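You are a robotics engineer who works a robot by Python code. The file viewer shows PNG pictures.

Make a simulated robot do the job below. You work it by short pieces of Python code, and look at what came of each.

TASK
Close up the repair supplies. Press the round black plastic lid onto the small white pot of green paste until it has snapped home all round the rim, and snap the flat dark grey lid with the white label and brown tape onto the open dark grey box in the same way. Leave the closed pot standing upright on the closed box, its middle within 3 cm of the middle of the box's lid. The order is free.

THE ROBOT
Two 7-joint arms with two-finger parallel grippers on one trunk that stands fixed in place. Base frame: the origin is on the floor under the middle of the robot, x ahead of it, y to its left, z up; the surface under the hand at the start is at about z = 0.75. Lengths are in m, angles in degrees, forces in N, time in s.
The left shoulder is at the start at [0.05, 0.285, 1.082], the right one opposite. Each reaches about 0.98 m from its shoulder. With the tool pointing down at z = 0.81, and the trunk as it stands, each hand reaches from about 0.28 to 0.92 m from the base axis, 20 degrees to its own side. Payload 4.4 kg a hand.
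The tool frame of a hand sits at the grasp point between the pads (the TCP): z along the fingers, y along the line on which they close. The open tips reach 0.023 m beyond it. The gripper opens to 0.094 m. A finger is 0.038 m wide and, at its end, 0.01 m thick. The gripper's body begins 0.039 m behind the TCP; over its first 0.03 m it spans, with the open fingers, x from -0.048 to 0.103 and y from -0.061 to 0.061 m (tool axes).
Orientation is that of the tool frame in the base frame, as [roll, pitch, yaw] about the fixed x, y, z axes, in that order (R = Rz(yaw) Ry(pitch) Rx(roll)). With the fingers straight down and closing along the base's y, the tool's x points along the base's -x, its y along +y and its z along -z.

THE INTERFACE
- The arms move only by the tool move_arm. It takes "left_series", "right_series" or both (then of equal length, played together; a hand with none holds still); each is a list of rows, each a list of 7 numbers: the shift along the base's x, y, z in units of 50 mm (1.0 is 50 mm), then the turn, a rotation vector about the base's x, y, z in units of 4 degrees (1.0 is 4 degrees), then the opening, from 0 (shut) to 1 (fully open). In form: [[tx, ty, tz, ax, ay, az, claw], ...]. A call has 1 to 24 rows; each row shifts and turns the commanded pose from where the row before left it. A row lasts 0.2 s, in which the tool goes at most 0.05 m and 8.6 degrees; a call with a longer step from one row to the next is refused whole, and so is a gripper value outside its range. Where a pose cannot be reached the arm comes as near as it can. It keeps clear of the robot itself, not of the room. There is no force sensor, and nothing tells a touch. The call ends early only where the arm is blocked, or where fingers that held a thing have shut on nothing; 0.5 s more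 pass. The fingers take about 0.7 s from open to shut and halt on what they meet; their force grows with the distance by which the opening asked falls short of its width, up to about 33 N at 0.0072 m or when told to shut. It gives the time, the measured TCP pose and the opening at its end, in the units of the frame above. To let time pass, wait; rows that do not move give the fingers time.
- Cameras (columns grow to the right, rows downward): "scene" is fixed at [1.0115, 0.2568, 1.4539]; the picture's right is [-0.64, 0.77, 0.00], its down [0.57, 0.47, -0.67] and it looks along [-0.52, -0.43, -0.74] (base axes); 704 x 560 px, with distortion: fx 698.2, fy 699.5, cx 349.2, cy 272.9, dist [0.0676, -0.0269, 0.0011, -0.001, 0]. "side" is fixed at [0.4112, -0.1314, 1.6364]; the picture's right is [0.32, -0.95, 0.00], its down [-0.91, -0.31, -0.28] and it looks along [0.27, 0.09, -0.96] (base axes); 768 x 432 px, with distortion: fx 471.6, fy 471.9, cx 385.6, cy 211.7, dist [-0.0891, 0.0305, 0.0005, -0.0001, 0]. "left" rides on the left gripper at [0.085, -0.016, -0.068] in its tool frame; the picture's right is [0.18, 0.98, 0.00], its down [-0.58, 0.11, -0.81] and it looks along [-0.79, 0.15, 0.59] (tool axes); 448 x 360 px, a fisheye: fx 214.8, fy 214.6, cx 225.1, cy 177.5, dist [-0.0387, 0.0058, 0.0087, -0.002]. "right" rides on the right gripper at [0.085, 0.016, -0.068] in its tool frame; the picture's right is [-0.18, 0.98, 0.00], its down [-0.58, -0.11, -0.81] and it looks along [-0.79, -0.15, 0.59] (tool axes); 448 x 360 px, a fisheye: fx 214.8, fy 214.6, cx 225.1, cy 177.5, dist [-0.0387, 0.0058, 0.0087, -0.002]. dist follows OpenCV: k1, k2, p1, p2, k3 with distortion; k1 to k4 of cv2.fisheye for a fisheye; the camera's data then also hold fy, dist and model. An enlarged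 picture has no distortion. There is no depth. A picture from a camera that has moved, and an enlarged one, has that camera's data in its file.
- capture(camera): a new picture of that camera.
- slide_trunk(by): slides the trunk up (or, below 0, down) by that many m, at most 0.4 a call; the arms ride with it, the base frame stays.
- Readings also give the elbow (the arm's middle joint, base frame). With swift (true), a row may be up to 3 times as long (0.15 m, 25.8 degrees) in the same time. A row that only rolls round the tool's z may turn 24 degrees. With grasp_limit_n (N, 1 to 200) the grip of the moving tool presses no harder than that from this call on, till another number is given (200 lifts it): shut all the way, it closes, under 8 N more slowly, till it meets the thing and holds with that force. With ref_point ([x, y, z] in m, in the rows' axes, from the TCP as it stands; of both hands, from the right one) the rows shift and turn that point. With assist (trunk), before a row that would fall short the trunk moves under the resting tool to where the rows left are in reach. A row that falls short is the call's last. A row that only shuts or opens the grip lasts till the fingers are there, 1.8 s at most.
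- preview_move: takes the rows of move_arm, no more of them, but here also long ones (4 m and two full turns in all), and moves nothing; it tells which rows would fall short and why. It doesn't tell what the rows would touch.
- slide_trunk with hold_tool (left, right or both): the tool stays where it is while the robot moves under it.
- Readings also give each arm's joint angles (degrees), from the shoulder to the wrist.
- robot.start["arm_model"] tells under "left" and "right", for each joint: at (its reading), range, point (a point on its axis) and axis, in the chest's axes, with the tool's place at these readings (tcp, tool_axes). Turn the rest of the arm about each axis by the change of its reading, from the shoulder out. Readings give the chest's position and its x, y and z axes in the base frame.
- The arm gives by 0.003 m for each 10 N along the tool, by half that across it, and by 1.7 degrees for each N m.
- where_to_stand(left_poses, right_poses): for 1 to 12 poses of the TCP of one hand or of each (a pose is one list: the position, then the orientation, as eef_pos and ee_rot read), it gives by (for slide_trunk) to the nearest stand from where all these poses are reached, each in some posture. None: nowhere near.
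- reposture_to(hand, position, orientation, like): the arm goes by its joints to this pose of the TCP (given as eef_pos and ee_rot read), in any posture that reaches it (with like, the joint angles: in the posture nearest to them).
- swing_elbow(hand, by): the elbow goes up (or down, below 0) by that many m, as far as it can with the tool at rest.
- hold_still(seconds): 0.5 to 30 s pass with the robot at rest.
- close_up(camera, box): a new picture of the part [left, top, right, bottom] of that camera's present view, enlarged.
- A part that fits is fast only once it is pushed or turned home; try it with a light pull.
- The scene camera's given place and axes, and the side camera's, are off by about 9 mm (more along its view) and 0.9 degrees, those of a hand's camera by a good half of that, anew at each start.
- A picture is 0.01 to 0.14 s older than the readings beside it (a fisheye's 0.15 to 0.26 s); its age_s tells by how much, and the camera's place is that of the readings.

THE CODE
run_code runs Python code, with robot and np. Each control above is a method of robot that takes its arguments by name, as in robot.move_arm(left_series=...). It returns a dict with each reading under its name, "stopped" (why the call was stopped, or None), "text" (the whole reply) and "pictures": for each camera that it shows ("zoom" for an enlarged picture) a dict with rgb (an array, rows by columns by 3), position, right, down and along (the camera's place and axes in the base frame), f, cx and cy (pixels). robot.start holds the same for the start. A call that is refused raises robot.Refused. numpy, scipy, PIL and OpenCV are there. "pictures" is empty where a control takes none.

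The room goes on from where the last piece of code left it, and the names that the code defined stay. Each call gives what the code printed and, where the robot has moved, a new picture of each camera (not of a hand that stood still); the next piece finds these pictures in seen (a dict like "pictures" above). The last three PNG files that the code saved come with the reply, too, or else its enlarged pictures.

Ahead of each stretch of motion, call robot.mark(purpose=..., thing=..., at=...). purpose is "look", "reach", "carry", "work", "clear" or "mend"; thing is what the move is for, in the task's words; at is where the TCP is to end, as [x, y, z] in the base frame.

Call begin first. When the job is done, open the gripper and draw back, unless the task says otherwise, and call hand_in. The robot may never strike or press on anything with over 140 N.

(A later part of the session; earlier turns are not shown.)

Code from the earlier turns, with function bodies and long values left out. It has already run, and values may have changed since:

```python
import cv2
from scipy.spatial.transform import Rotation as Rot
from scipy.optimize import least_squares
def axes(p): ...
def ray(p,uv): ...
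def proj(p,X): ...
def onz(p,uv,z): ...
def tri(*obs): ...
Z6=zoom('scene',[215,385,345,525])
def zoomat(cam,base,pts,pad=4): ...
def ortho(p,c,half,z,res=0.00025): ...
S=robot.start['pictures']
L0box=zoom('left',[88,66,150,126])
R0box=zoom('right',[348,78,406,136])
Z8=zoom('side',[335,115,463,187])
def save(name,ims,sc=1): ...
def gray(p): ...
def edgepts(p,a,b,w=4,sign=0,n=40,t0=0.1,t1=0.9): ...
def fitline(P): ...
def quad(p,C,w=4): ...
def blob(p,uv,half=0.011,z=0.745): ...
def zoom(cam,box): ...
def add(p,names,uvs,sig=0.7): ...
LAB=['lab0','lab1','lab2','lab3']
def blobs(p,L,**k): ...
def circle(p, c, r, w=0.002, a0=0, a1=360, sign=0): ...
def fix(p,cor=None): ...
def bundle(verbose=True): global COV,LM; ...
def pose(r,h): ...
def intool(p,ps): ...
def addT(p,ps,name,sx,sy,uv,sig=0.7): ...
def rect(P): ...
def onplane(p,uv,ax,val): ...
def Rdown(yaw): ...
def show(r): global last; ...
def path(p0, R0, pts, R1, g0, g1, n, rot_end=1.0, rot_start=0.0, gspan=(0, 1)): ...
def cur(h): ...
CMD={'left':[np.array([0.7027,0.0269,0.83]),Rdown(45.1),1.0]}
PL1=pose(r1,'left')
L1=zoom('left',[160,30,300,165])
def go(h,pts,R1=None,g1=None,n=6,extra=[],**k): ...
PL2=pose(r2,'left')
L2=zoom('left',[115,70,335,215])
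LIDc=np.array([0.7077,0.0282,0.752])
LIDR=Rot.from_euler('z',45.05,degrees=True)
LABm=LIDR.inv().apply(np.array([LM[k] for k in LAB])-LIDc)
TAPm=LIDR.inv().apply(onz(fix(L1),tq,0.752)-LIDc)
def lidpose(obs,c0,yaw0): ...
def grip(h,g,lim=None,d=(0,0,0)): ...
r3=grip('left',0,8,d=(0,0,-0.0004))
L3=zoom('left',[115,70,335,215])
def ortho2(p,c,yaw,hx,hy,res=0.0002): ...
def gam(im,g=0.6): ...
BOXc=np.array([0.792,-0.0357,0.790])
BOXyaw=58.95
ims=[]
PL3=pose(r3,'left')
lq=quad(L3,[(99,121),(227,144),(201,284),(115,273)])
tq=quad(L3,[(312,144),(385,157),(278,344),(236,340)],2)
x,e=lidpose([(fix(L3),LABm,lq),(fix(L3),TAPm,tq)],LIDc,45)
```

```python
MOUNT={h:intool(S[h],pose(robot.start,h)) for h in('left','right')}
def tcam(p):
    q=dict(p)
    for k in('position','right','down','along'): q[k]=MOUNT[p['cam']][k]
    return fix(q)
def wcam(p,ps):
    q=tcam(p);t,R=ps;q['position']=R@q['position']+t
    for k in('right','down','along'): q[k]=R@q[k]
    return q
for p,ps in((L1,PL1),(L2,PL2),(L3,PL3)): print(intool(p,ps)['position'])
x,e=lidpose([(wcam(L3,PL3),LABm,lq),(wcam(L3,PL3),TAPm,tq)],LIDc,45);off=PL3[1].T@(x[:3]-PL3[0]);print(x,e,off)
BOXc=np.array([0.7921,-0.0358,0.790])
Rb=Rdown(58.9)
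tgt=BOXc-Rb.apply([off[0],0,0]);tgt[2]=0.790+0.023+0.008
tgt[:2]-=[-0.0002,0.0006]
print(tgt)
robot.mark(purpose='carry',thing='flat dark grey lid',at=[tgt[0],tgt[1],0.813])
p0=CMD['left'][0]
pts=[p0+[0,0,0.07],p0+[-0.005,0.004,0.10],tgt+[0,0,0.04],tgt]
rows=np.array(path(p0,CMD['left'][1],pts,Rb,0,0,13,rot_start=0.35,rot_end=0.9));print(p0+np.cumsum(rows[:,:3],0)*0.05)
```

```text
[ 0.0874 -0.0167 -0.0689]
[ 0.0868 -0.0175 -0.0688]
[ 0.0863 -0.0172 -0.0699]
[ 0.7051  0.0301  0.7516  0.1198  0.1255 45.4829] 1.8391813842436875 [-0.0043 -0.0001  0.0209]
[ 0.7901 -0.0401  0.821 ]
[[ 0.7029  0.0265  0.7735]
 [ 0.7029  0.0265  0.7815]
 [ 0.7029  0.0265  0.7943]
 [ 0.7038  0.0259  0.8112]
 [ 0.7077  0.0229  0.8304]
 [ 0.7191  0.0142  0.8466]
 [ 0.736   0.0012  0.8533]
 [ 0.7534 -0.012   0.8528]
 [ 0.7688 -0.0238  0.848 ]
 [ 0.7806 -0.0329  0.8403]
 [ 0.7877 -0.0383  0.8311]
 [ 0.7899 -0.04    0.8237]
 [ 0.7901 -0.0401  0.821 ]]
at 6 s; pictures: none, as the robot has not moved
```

```python
r4=go('left',pts,Rb,n=13,rot_start=0.35,rot_end=0.9)
PL4=pose(r4,'left')
L4=zoom('left',[115,70,335,215]);Z17=zoom('scene',[205,385,350,525]);Z18=zoom('side',[335,115,463,195])
```

```text
left [0.7907, -0.0403, 0.8211] [179.9, 0.2, -121.1] 0.0845 [81.3, -14.6, -83.9, 18.4, 79.3, -84.8, 92.0]
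right [0.6118, -0.357, 1.0482] [-179.9, 0.0, -180.0] 0.094 [80.1, 49.5, -58.2, 95.8, -94.4, 114.6, -136.5]
t 8.7 stopped None chest [-0.0007, -0.0001, 1.0833]
cmd [ 0.7901 -0.0401  0.821 ] err mm [ 0.6271 -0.2081  0.1   ]
at 9 s; pictures: scene, left, side, 052_zoom.png, 053_zoom.png, 054_zoom.png
```

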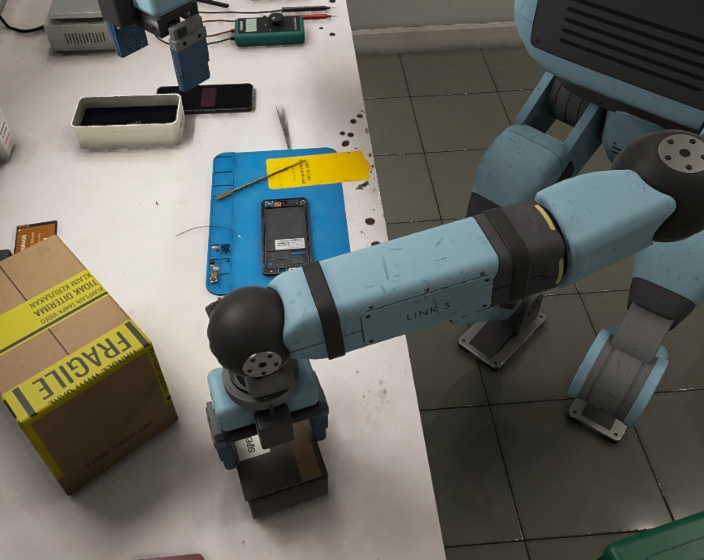

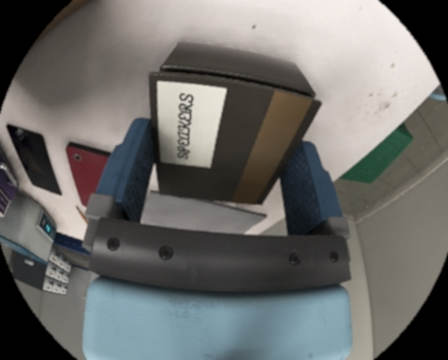

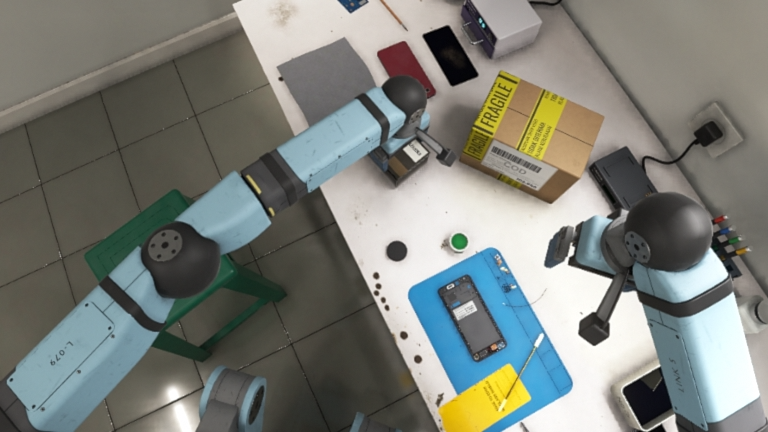

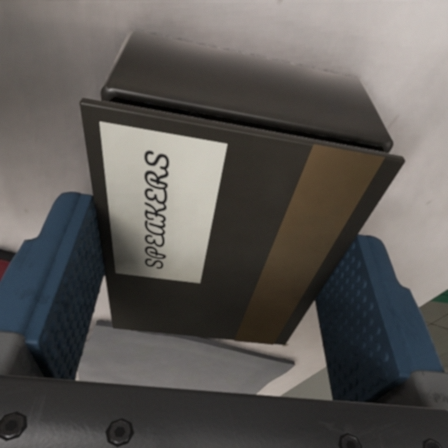

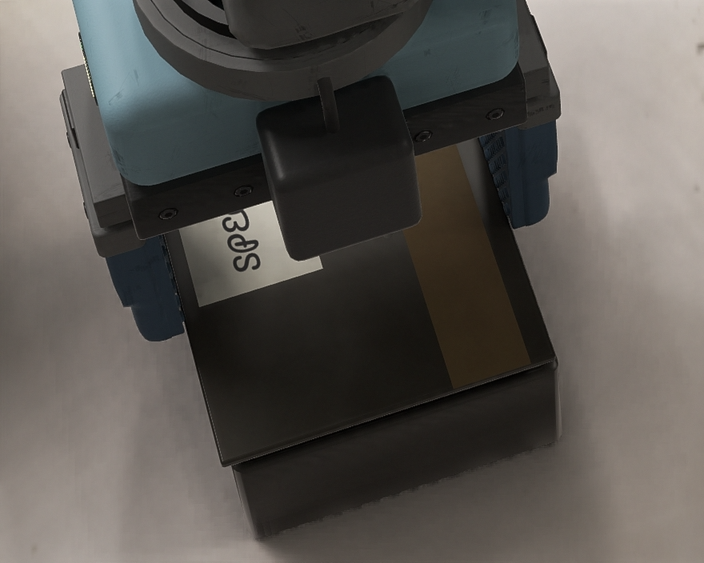

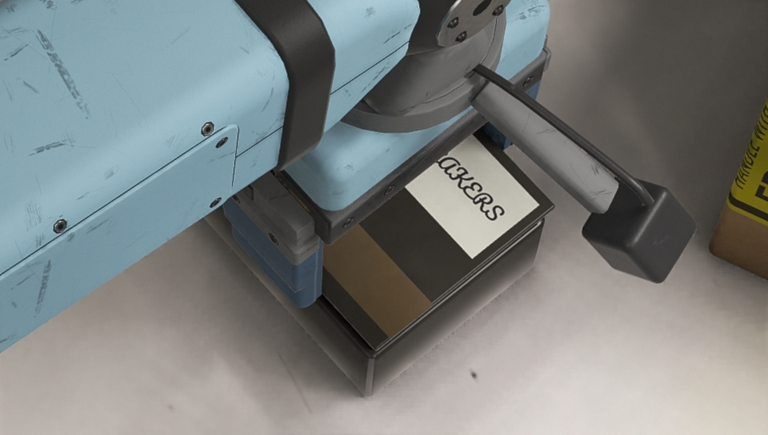

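```python
def corner(p,c,a,b,w=3):
    L=[fitline(edgepts(p,c,e,w,t0=0.08,t1=1)) for e in(a,b)];x=np.cross(*L);return x[:2]/x[2]
u17=[corner(Z17,(199,306),(185,245),(285,281)),corner(Z17,(453,389),(410,255),(525,365),2),corner(Z17,(531,364),(490,240),(460,387),2)]
u18=[corner(Z18,(540,204),(480,143),(478,254)),corner(Z18,(472,259),(412,195),(534,209)),corner(Z18,(432,303),(365,230),(395,333),2)]
print(u17,u18)
M17=np.array([LABm[3],TAPm[3],TAPm[2]]);M18=np.array([LABm[0],LABm[1],TAPm[0]])
M17[1:,0]=0.0518;M18[2,0]=-0.0518
x,e=lidpose([(fix(Z17),M17,np.array(u17)),(fix(Z18),M18,np.array(u18))],BOXc,59);print(x,e,(x[:3]-BOXc)*1e3)
print(PL4[0]+PL4[1]@off)
def drawbox(p,c,yaw,zs,col=(255,0,0),im=None,hx=0.0518,hy=0.04225):
    im=gam(p['rgb']).copy() if im is None else im;R=Rot.from_euler('z',yaw,degrees=True)
    for z in zs:
        P=[[s*hx,t*hy,0] for s in(-1,1) for t in np.linspace(-1,1,9)]+[[t*hx,s*hy,0] for s in(-1,1) for t in np.linspace(-1,1,9)]
        for u in proj(p,R.apply(P)+[c[0],c[1],z]): cv2.circle(im,(int(round(u[0])),int(round(u[1]))),1,col,-1)
    return im
save('a.png',[drawbox(wcam(L4,PL4),BOXc,58.95,[0.790,0.7495])],2)
```

```text
[array([198.7978, 306.799 ]), array([453.7598, 390.7132]), array([531.4675, 365.2014])] [array([539.2183, 204.5108]), array([471.5808, 258.5736]), array([433.3208, 304.5039])]
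[ 0.7932 -0.0368  0.7991 -0.8822  2.3257 59.0804] 1.9888398974428867 [ 1.0597 -0.9564  9.1415]
[ 0.793  -0.0366  0.8002]
at 9 s; pictures: a.png
```

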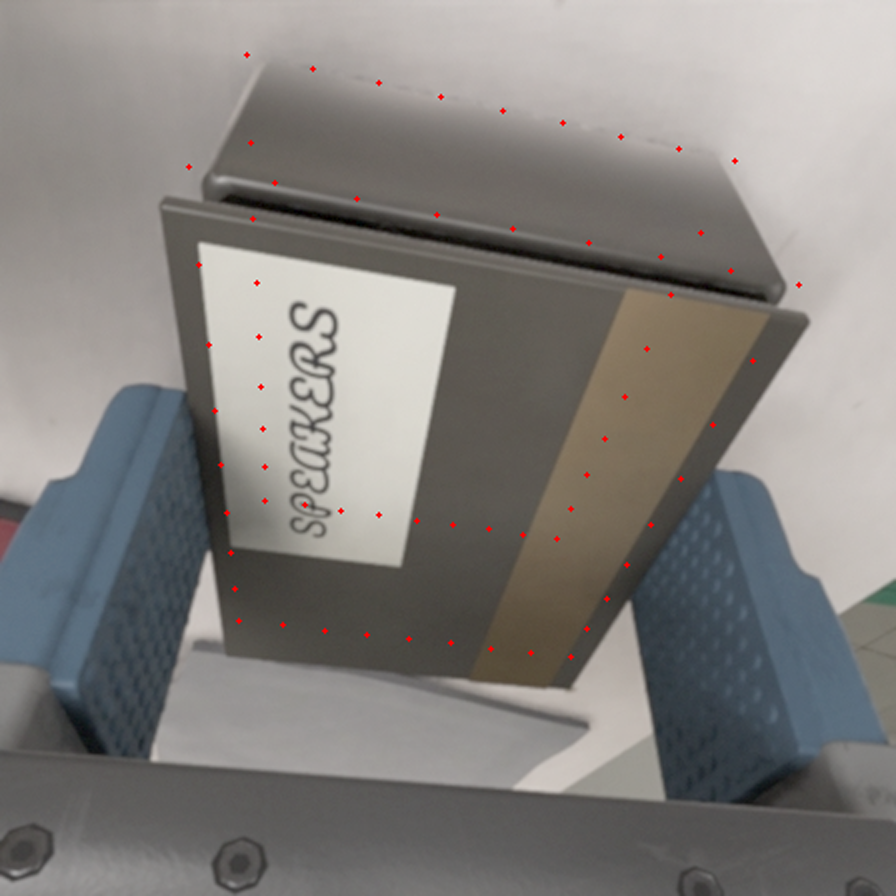

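```python
r5=go('left',[CMD['left'][0]+[-0.001,0.0008,-0.003],CMD['left'][0]+[-0.001,0.0008,-0.0088]],n=4)
PL5=pose(r5,'left')
L5=zoom('left',[115,55,335,215]);Z19=zoom('scene',[225,425,343,522]);Z20=zoom('side',[335,120,463,192])
lq5=quad(L5,proj(tcam(L5),onplane(tcam(L3),lq,2,0.021)));tq5=quad(L5,proj(tcam(L5),onplane(tcam(L3),tq,2,0.021)),2)
x,e=lidpose([(wcam(L5,PL5),LABm,lq5),(wcam(L5,PL5),TAPm,tq5)],BOXc,59);print(x,e,PL5[1].T@(x[:3]-PL5[0]))
save('a.png',[gam(L5['rgb'])],2);save('b.png',[gam(Z19['rgb']),gam(Z20['rgb'])])
```

```text
left [0.7888, -0.0397, 0.8147] [180.0, 0.1, -121.1] 0.0845 [80.7, -14.2, -83.9, 19.2, 79.0, -84.4, 92.4]
right [0.6113, -0.3568, 1.0486] [-179.9, 0.0, -180.0] 0.094 [80.1, 49.5, -58.2, 95.8, -94.4, 114.6, -136.5]
t 9.7 stopped None chest [0.0003, 0.0003, 1.0837]
cmd [ 0.7891 -0.0393  0.8122] err mm [-0.2729 -0.4081  2.5   ]
[ 0.7909 -0.0362  0.7941 -0.1712  0.0921 59.1501] 1.4222828307285056 [-0.0041 -0.      0.0206]
at 10 s; pictures: scene, left, side, a.png, b.png
```

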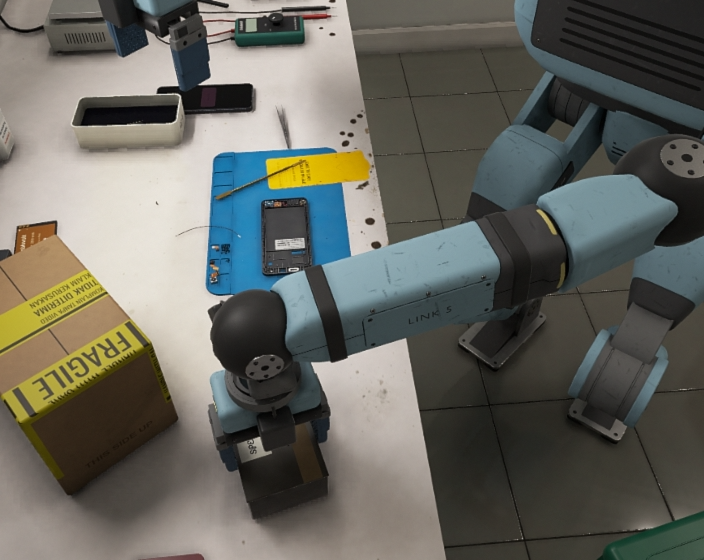

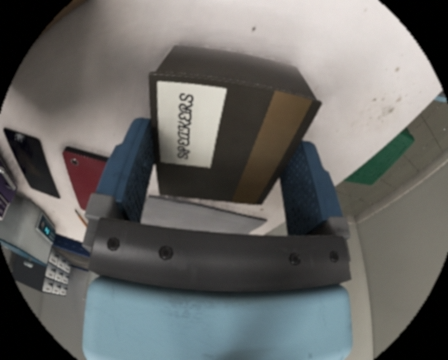

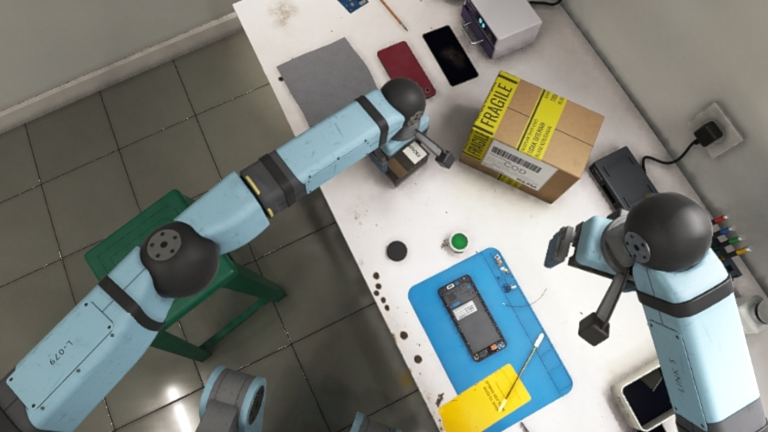

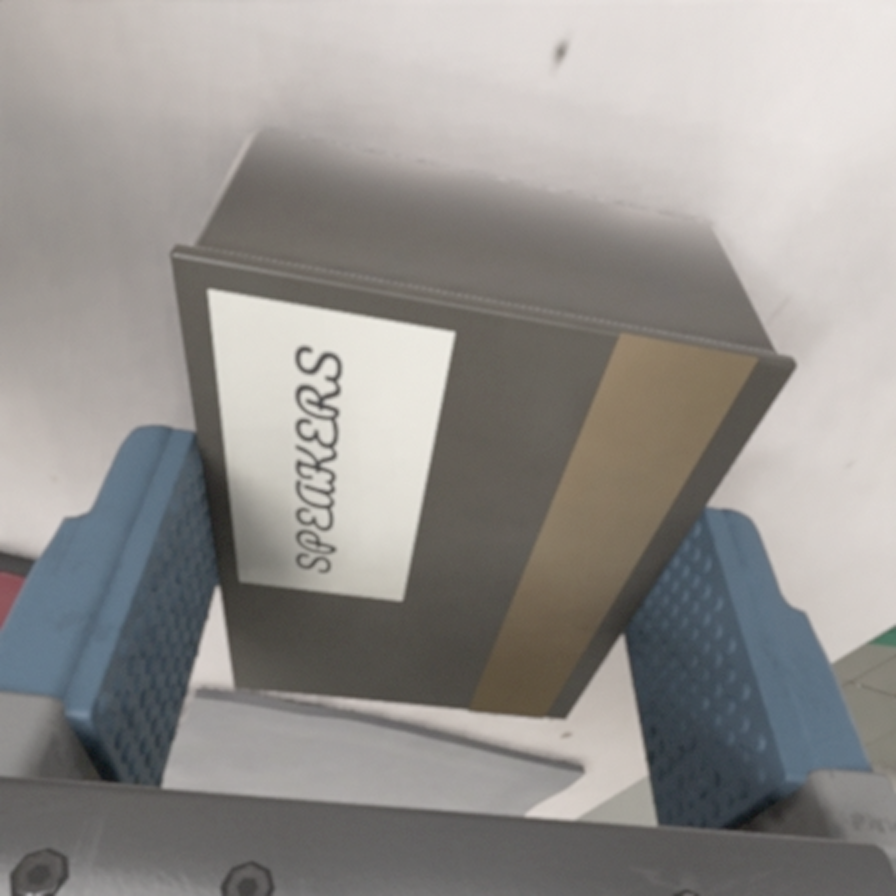

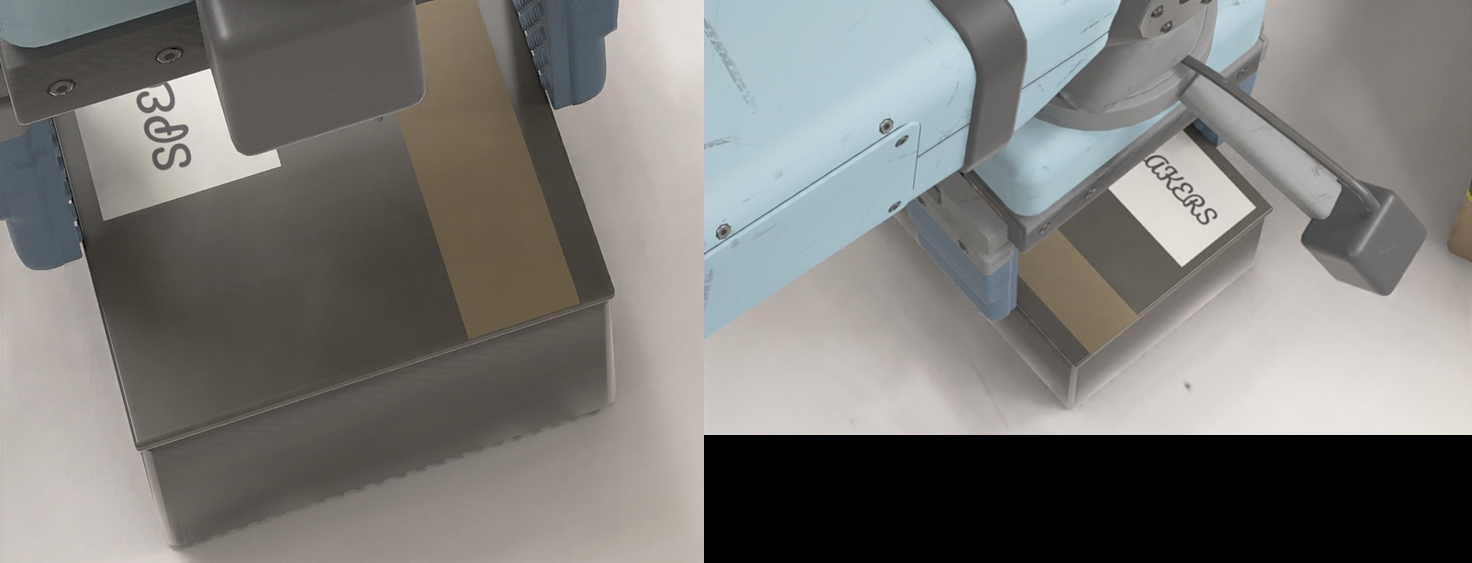

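```python
def labcorner(p,i,c,yaw,ln=0.012):
    R=Rot.from_euler('z',yaw,degrees=True);P=LABm[i];a=LABm[(i+1)%4]-P;b=LABm[i-1]-P
    u=proj(fix(p),R.apply([P,P+a/np.linalg.norm(a)*ln,P+b/np.linalg.norm(b)*ln])+c)
    k=corner(p,*u,w=7);return corner(p,*(u+k-u[0]),w=2.5)
def lidfix(zs,zd,c=(0.792,-0.036,0.793),si=(3,),di=(0,1)):
    R=Rot.from_euler('z',59,degrees=True)
    ob=[(fix(zs),LABm[i],labcorner(zs,i,c,59)) for i in si]+[(fix(zd),LABm[i],labcorner(zd,i,c,59)) for i in di]
    f=least_squares(lambda x:np.concatenate([proj(p,R.apply(M)+x)[0]-u for p,M,u in ob]),c,x_scale=.001);print('lid',(f.x*1e3).round(2),np.abs(f.fun).max().round(1),[o[2].round(1) for o in ob]);return f.x
lidfix(Z19,Z20)
robot.mark(purpose='work',thing='flat dark grey lid',at=[0.792,-0.036,0.815])
d=np.array([0.0024,0.0037,0])/0.05
rows=[[0,0,0.03,0,0,0,0],[0,0,0,0,0,0,1],[d[0]/2,d[1]/2,0.11,0,0,0,1],[d[0]/2,d[1]/2,0.08,0,0,0,1],[0,0,0.02,0,0,0,1],[0,0,0,0,0,0,0.58]]
def play(h,rows,**k):
    rows=[[float(v) for v in r] for r in rows]
    r=robot.move_arm(**{h+'_series':rows},**k);A=np.array(rows)
    CMD[h][0]=CMD[h][0]+A[:,:3].sum(0)*0.05;CMD[h][2]=rows[-1][6]
    for a in A: CMD[h][1]=Rot.from_rotvec(np.radians(a[3:6]*4))*CMD[h][1]
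    show(r);print('cmd',CMD[h][0],'err mm',(np.array(r[h+'_eef_pos'])-CMD[h][0])*1e3);return r
r6=play('left',rows)
L6=zoom('left',[115,55,335,215]);Z21=zoom('scene',[225,425,343,522]);Z22=zoom('side',[335,120,463,192]);lidfix(Z21,Z22)
save('a.png',[gam(L6['rgb'])],2);save('b.png',[gam(Z21['rgb']),gam(Z22['rgb'])])
```

```text
lid [792.46 -36.25 794.82] 0.1 [array([103.1, 220.7]), array([551.7, 207.1]), array([477.4, 266.7])]
left [0.7917, -0.0355, 0.8248] [-179.9, 0.1, -121.1] 0.0551 [81.3, -13.2, -83.4, 20.8, 78.8, -85.1, 92.9]
right [0.6118, -0.3569, 1.0482] [-179.9, 0.0, -180.0] 0.094 [80.1, 49.5, -58.2, 95.8, -94.4, 114.6, -136.5]
t 13.7 stopped None chest [0.0008, 0.0002, 1.0835]
cmd [ 0.7915 -0.0356  0.8242] err mm [0.2271 0.0919 0.6   ]
lid [793.59 -35.93 792.12] 0.9 [array([102.5, 233.7]), array([552. , 206.8]), array([477.7, 266.3])]
at 14 s; pictures: scene, left, side, a.png, b.png
```

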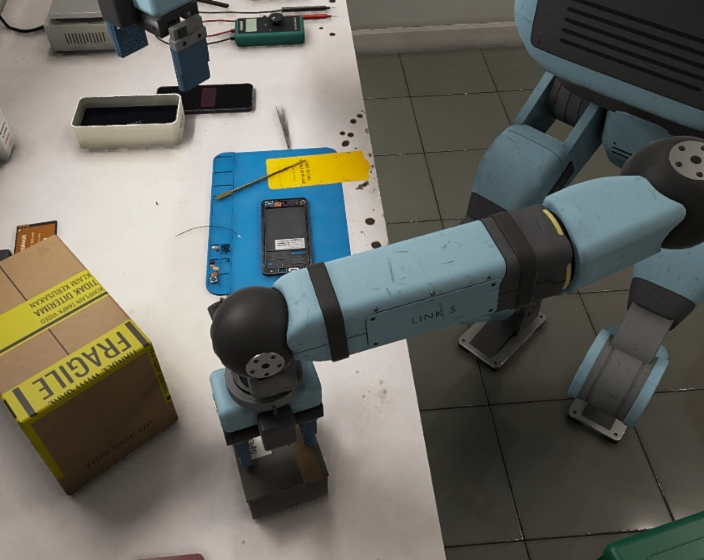

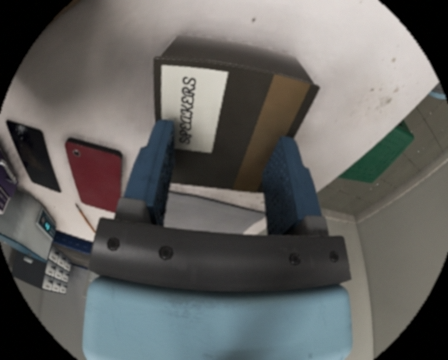

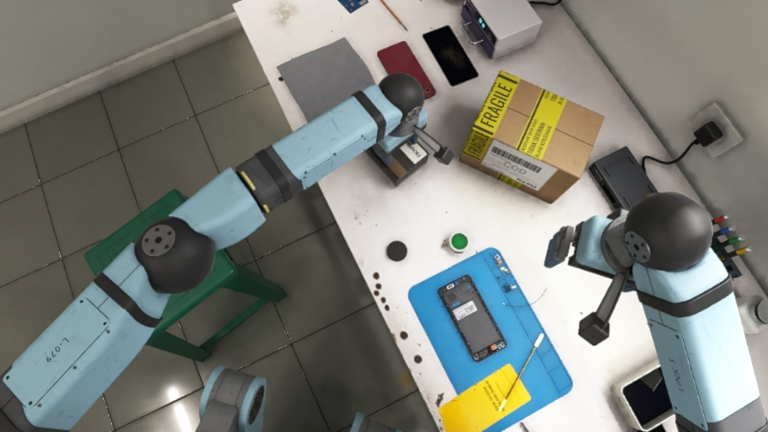

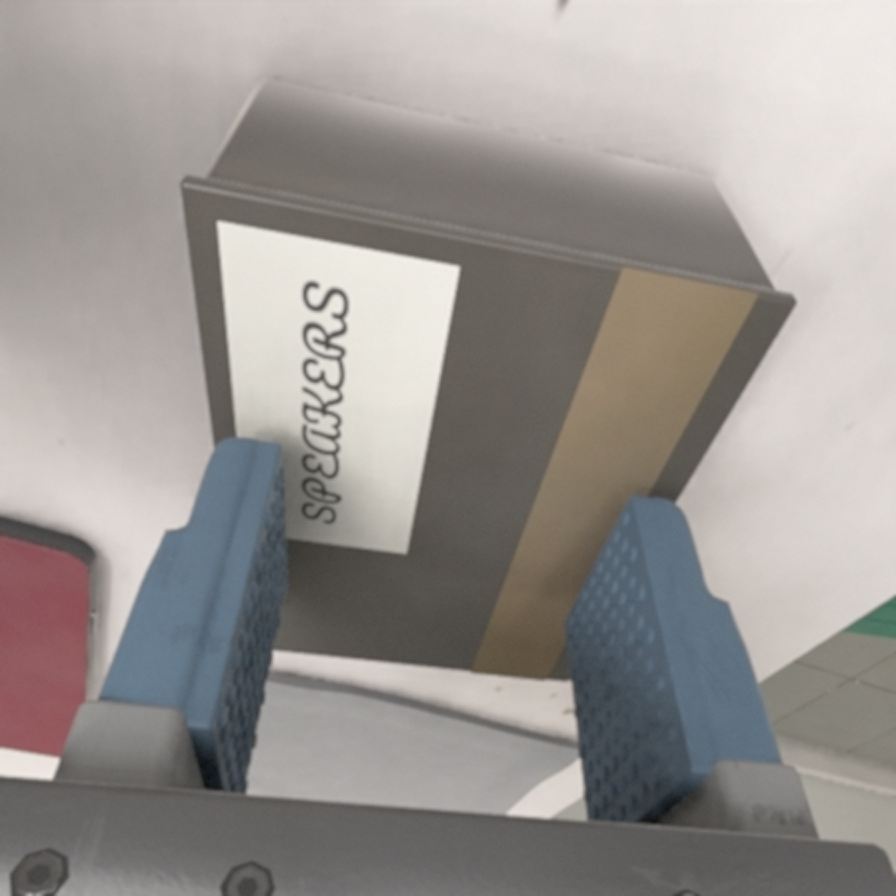

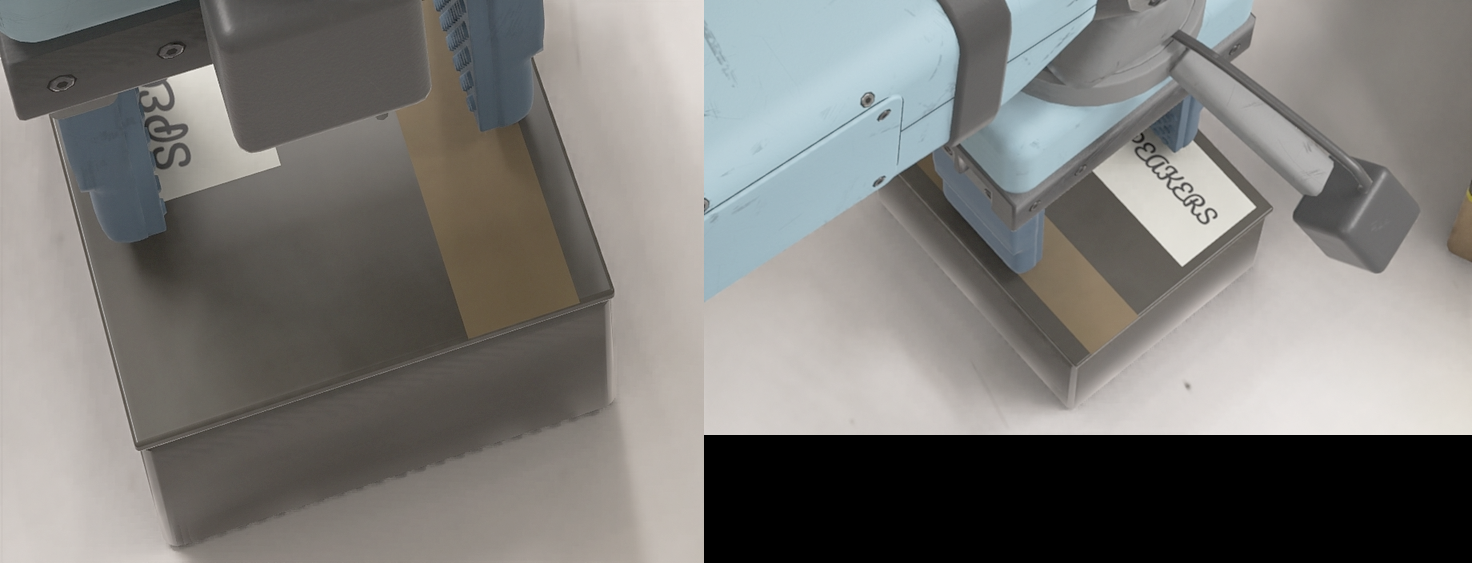

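```python
r7=play('left',[[0,0,z,0,0,0,0.58] for z in(-0.07,-0.09,-0.07,-0.06,-0.05,-0.04,-0.03,0)])
L7=zoom('left',[115,55,335,215]);Z23=zoom('scene',[225,425,343,522]);Z24=zoom('side',[335,120,463,192])
def lidmarks(zs,zd):
    print('scene',corner(zs,(469,339),(420,180),(570,307),5).round(1),corner(zs,(280,166),(276,154),(180,197),8).round(1),'side',labcorner(zd,0,(0.7924,-0.0362,0.794),59).round(1),labcorner(zd,1,(0.7924,-0.0362,0.794),59).round(1))
lidmarks(Z21,Z22);lidmarks(Z23,Z24)
save('a.png',[gam(L7['rgb'])],2);save('b.png',[gam(Z23['rgb']),gam(Z24['rgb'])])
```

```text
left [0.7907, -0.0365, 0.8178] [-179.8, 0.2, -121.1] 0.0551 [80.7, -14.5, -83.0, 18.0, 78.3, -84.3, 91.4]
right [0.6079, -0.3566, 1.0498] [-179.9, 0.2, -179.9] 0.094 [80.0, 49.5, -58.2, 95.8, -94.4, 114.6, -136.5]
t 15.4 stopped None chest [-0.0031, -0.0001, 1.0833]
cmd [ 0.7915 -0.0356  0.8037] err mm [-0.7729 -0.9081 14.1   ]
scene [469.8 344. ] [280.4 164.8] side [552.  206.7] [477.7 266.4]
scene [468.4 341. ] [281.5 165.1] side [551.8 206.8] [477.6 266.4]
at 15 s; pictures: scene, left, side, a.png, b.png
```

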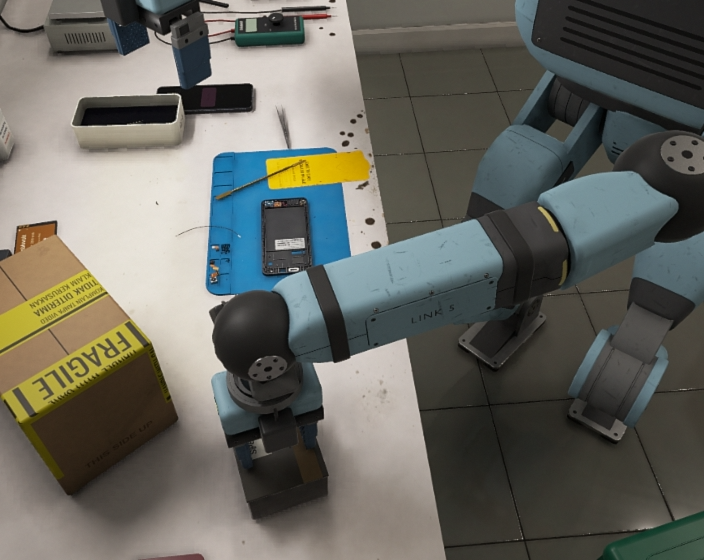

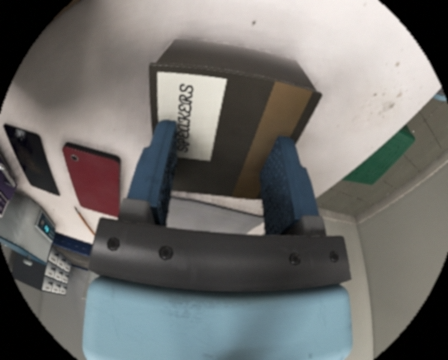

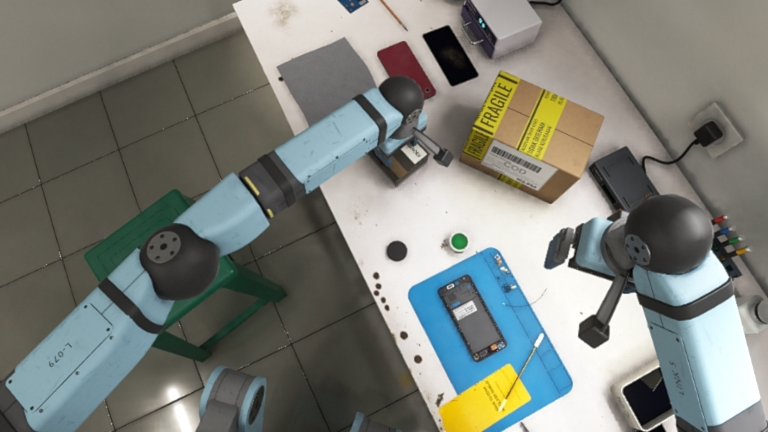

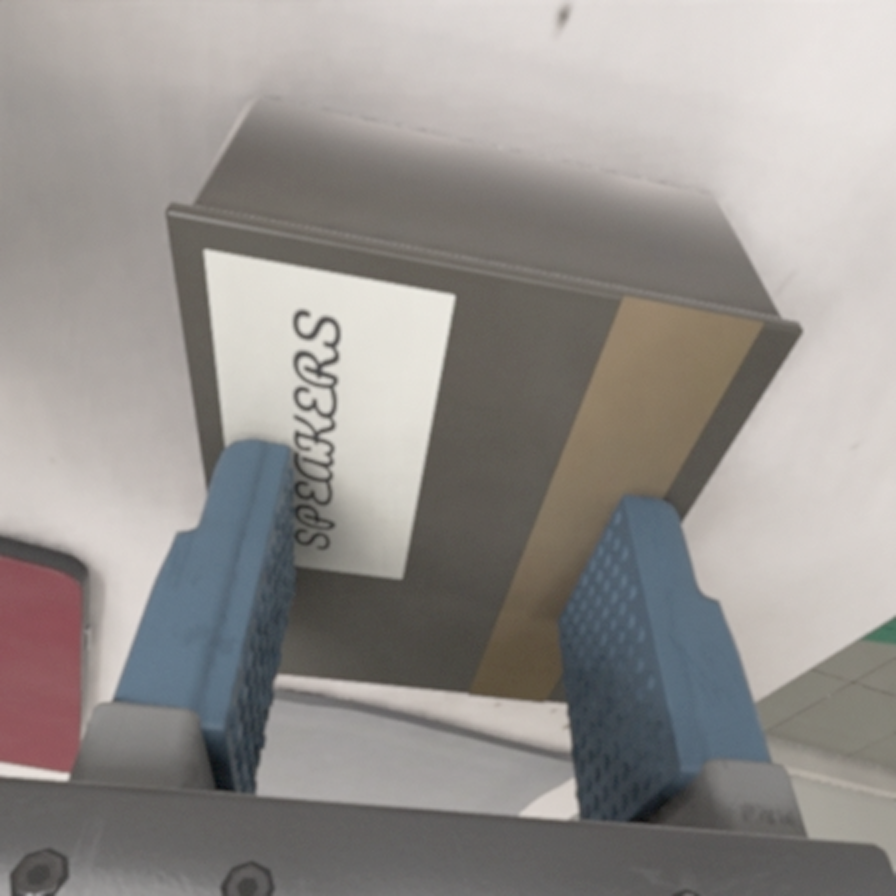

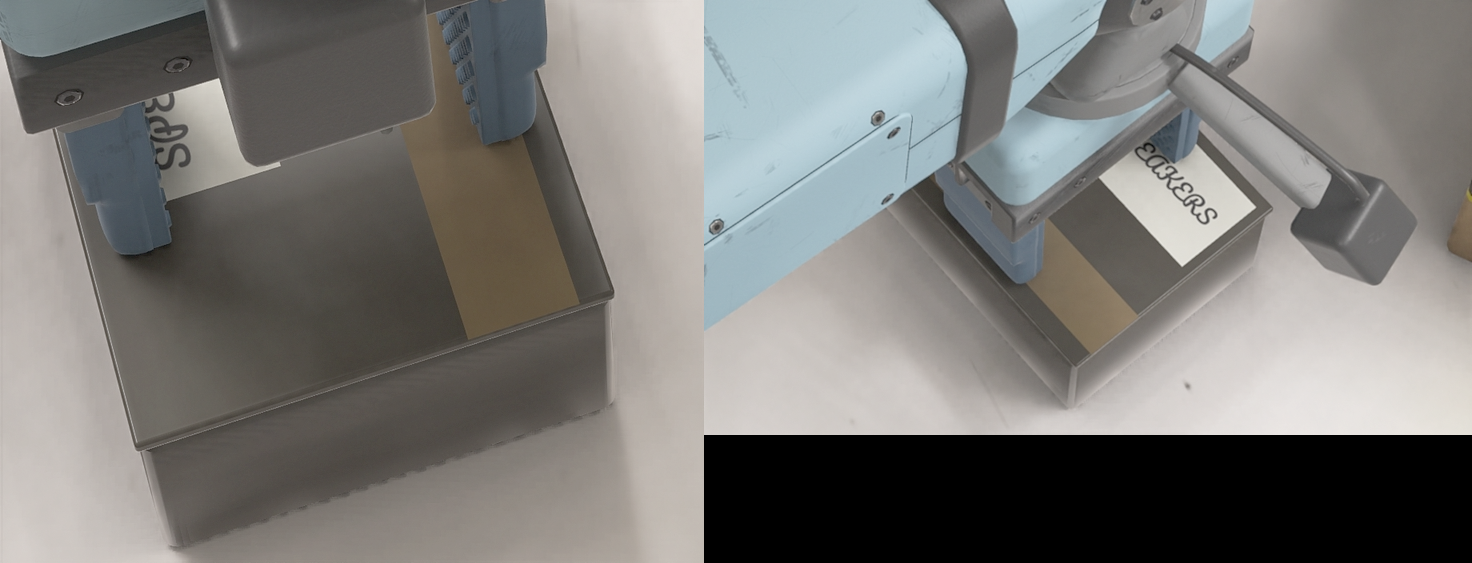

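```python
R7=zoom('right',[356,84,400,128])
save('a.png',[gam(R7['rgb'],0.5)],2.5)
save('b.png',[gam(R0box['rgb'],0.5)],2.5)
print(R7['f'],R0box['f'])
```

```text
900.6 678.0
at 15 s; pictures: a.png, b.png
```

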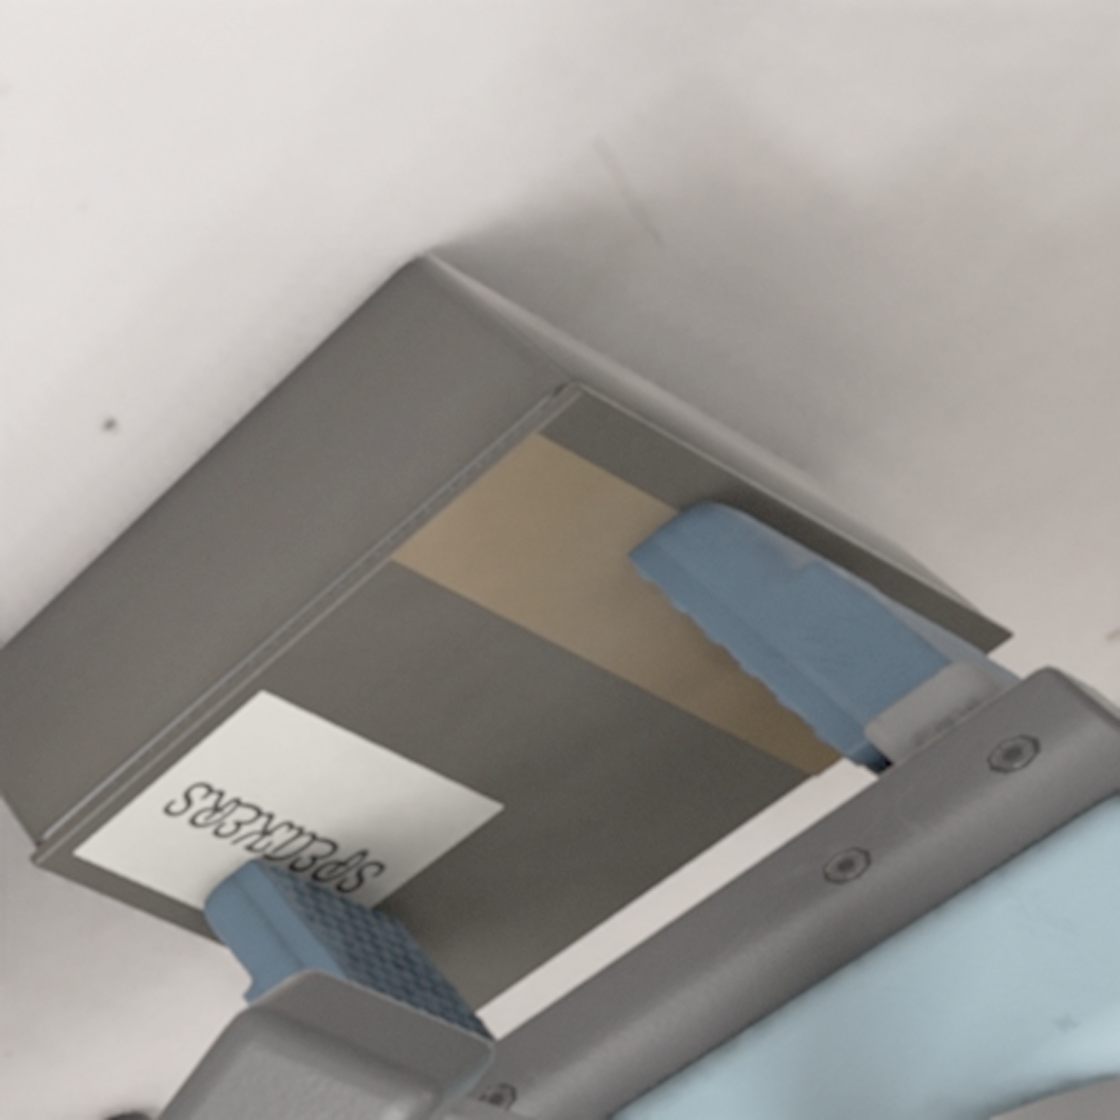

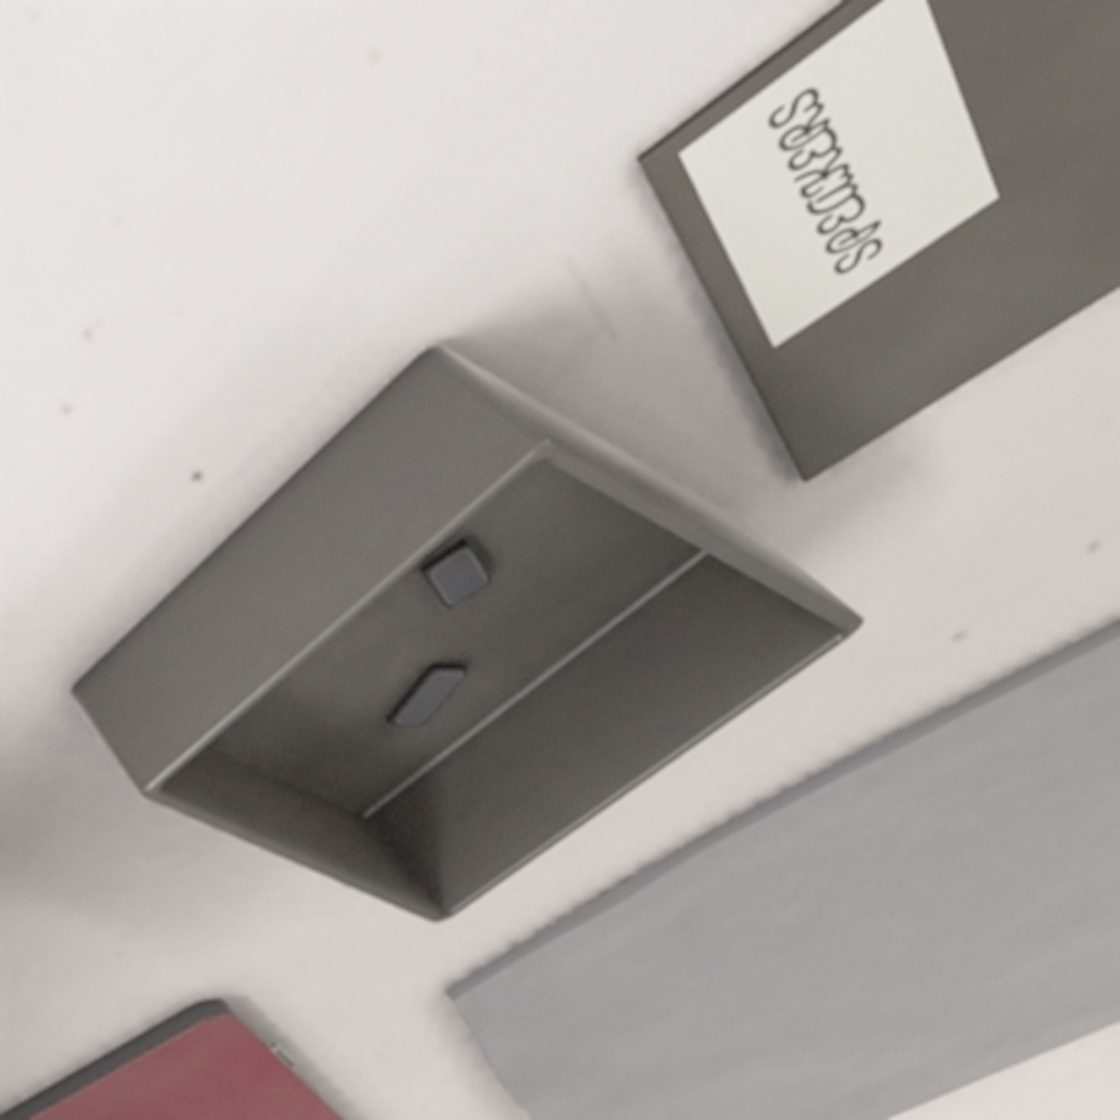

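```python
r8=play('left',[[0,0,z,0,0,0,0.58] for z in(-0.04,-0.045,-0.035,0)])
L8=zoom('left',[115,55,335,215]);Z25=zoom('scene',[225,425,343,522]);Z26=zoom('side',[335,120,463,192])
lidmarks(Z25,Z26)
def shift(a,b,box):
    l,t,r,bt=box;A=gray(a)[t:bt,l:r].astype(np.float32);B=gray(b)[t:bt,l:r].astype(np.float32)
    return cv2.findTransformECC(A,B,np.eye(2,3,dtype=np.float32),cv2.MOTION_TRANSLATION)[1][:,2]
for z in(Z19,Z23,Z25): print(shift(Z21,z,(430,270,590,350)),shift(Z21,z,(110,410,170,455)))
save('b.png',[gam(Z25['rgb']),gam(Z26['rgb'])])
```

```text
left [0.7906, -0.0366, 0.8176] [-179.8, 0.3, -121.1] 0.0551 [80.7, -14.9, -82.9, 17.2, 78.1, -84.2, 91.0]
right [0.608, -0.3564, 1.0503] [-179.9, 0.3, -179.9] 0.094 [80.1, 49.5, -58.2, 95.8, -94.4, 114.6, -136.5]
t 16.3 stopped None chest [-0.0031, -0.0005, 1.0824]
cmd [ 0.7915 -0.0356  0.7977] err mm [-0.8729 -1.0081 19.9   ]
scene [468.  339.8] [280.1 165.3] side [552. 207.] [477.6 266.5]
[0.0829 0.3316] [0.3741 0.2376]
[-0.0122  0.7393] [-0.2138  0.4384]
[-0.1003  0.6051] [-0.2772  0.1261]
at 16 s; pictures: scene, side, b.png
```

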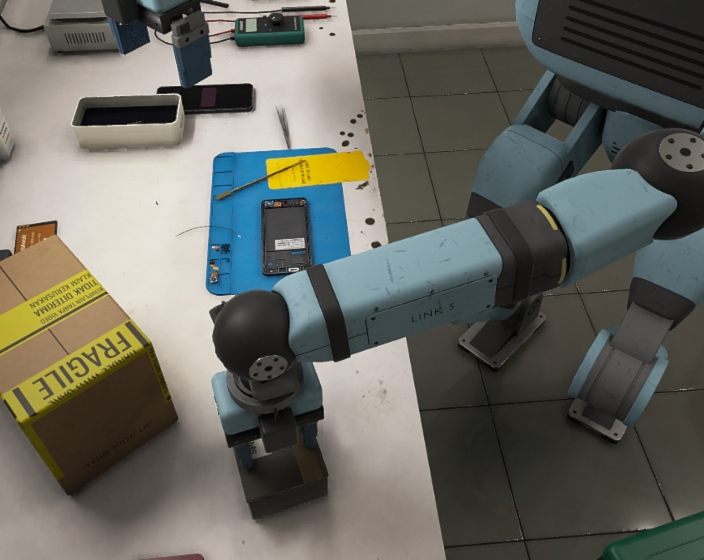

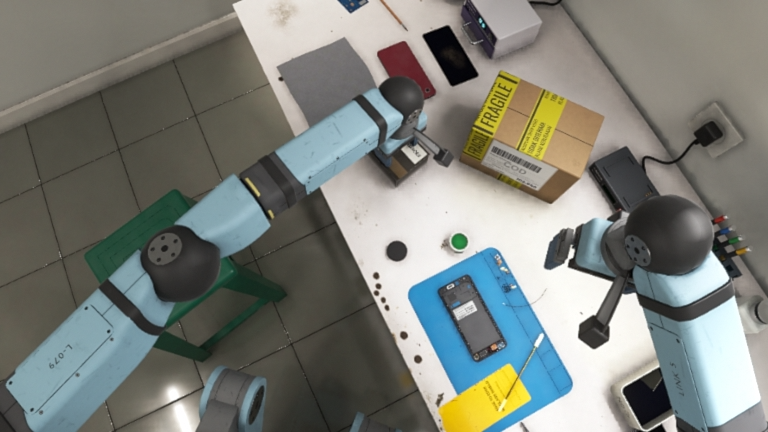

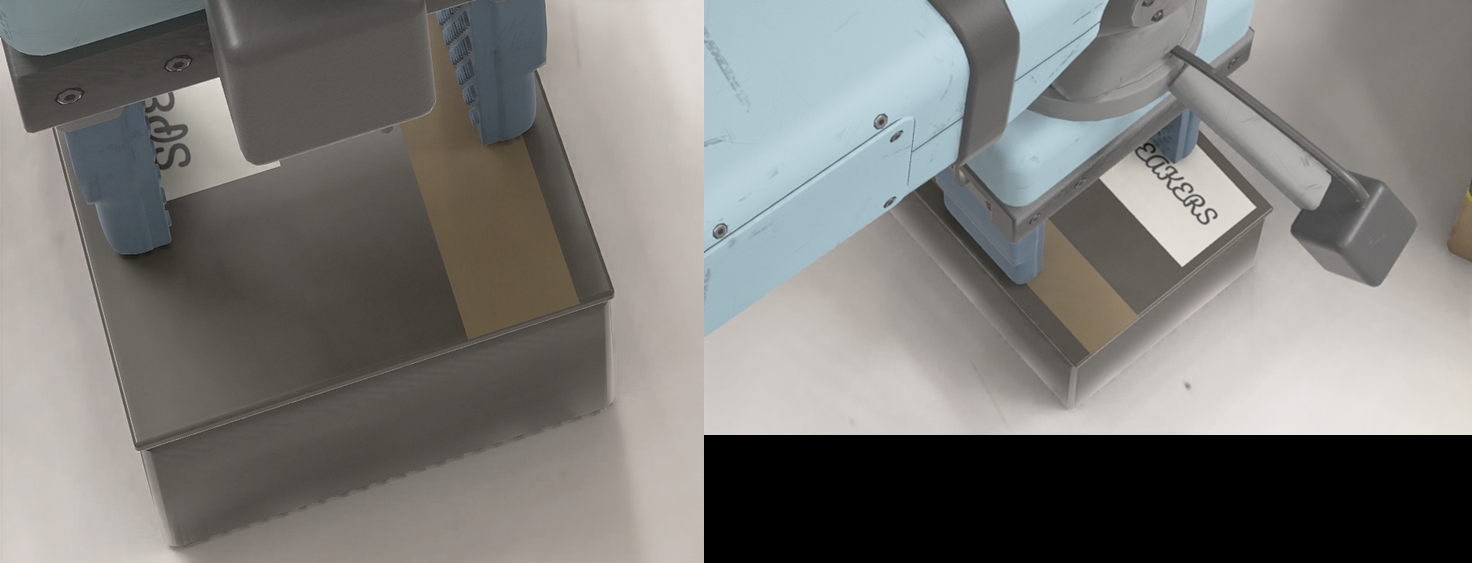

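```python
robot.mark(purpose='work',thing='flat dark grey lid',at=[0.792,-0.036,0.8215])
rows=[[0,0,z,0,0,0,0.58] for z in(0.1,0.18,0.15,0.06)]+[[0,0,0,0,0,0,1]]+[[0.008,-0.008,-0.05,0,0,0,1],[0,0,-0.07,0,0,0,1],[0,0,-0.024,0,0,0,1],[0,0,0,0,0,0,1],[0,0,0,0,0,0,0]]
r9=play('left',rows,grasp_limit_n=8)
Z27=zoom('scene',[225,425,343,522])
if 0.082<r9['left_grip_width']<0.087:
    r10=play('left',[[0,0,z,0,0,0,0] for z in(0.03,0.06,0.03)])
L9=zoom('left',[115,55,335,215]);Z28=zoom('scene',[225,425,343,522])
save('a.png',[gam(L9['rgb'])],2);save('b.png',[gam(Z27['rgb']),gam(Z28['rgb'])])
```

```text
left [0.7915, -0.0363, 0.8153] [179.9, 0.1, -121.1] 0.085 [80.5, -14.3, -82.2, 18.6, 77.4, -84.6, 91.7]
right [0.6121, -0.3563, 1.0488] [-180.0, 0.0, -179.9] 0.094 [80.1, 49.5, -58.2, 95.8, -94.4, 114.7, -136.5]
t 19.8 stopped None chest [0.0012, -0.0003, 1.0834]
cmd [ 0.7919 -0.036   0.815 ] err mm [-0.3729 -0.3081  0.3   ]
left [0.7918, -0.0359, 0.8219] [179.9, 0.1, -121.1] 0.085 [80.9, -13.9, -82.0, 19.5, 77.3, -85.1, 92.2]
right [0.6122, -0.3563, 1.0487] [-180.0, 0.0, -179.9] 0.094 [80.1, 49.5, -58.2, 95.8, -94.4, 114.6, -136.5]
t 20.9 stopped None chest [0.0013, -0.0003, 1.0834]
cmd [ 0.7919 -0.036   0.821 ] err mm [-0.0729  0.0919  0.9   ]
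at 21 s; pictures: scene, right, left, side, a.png, b.png
```

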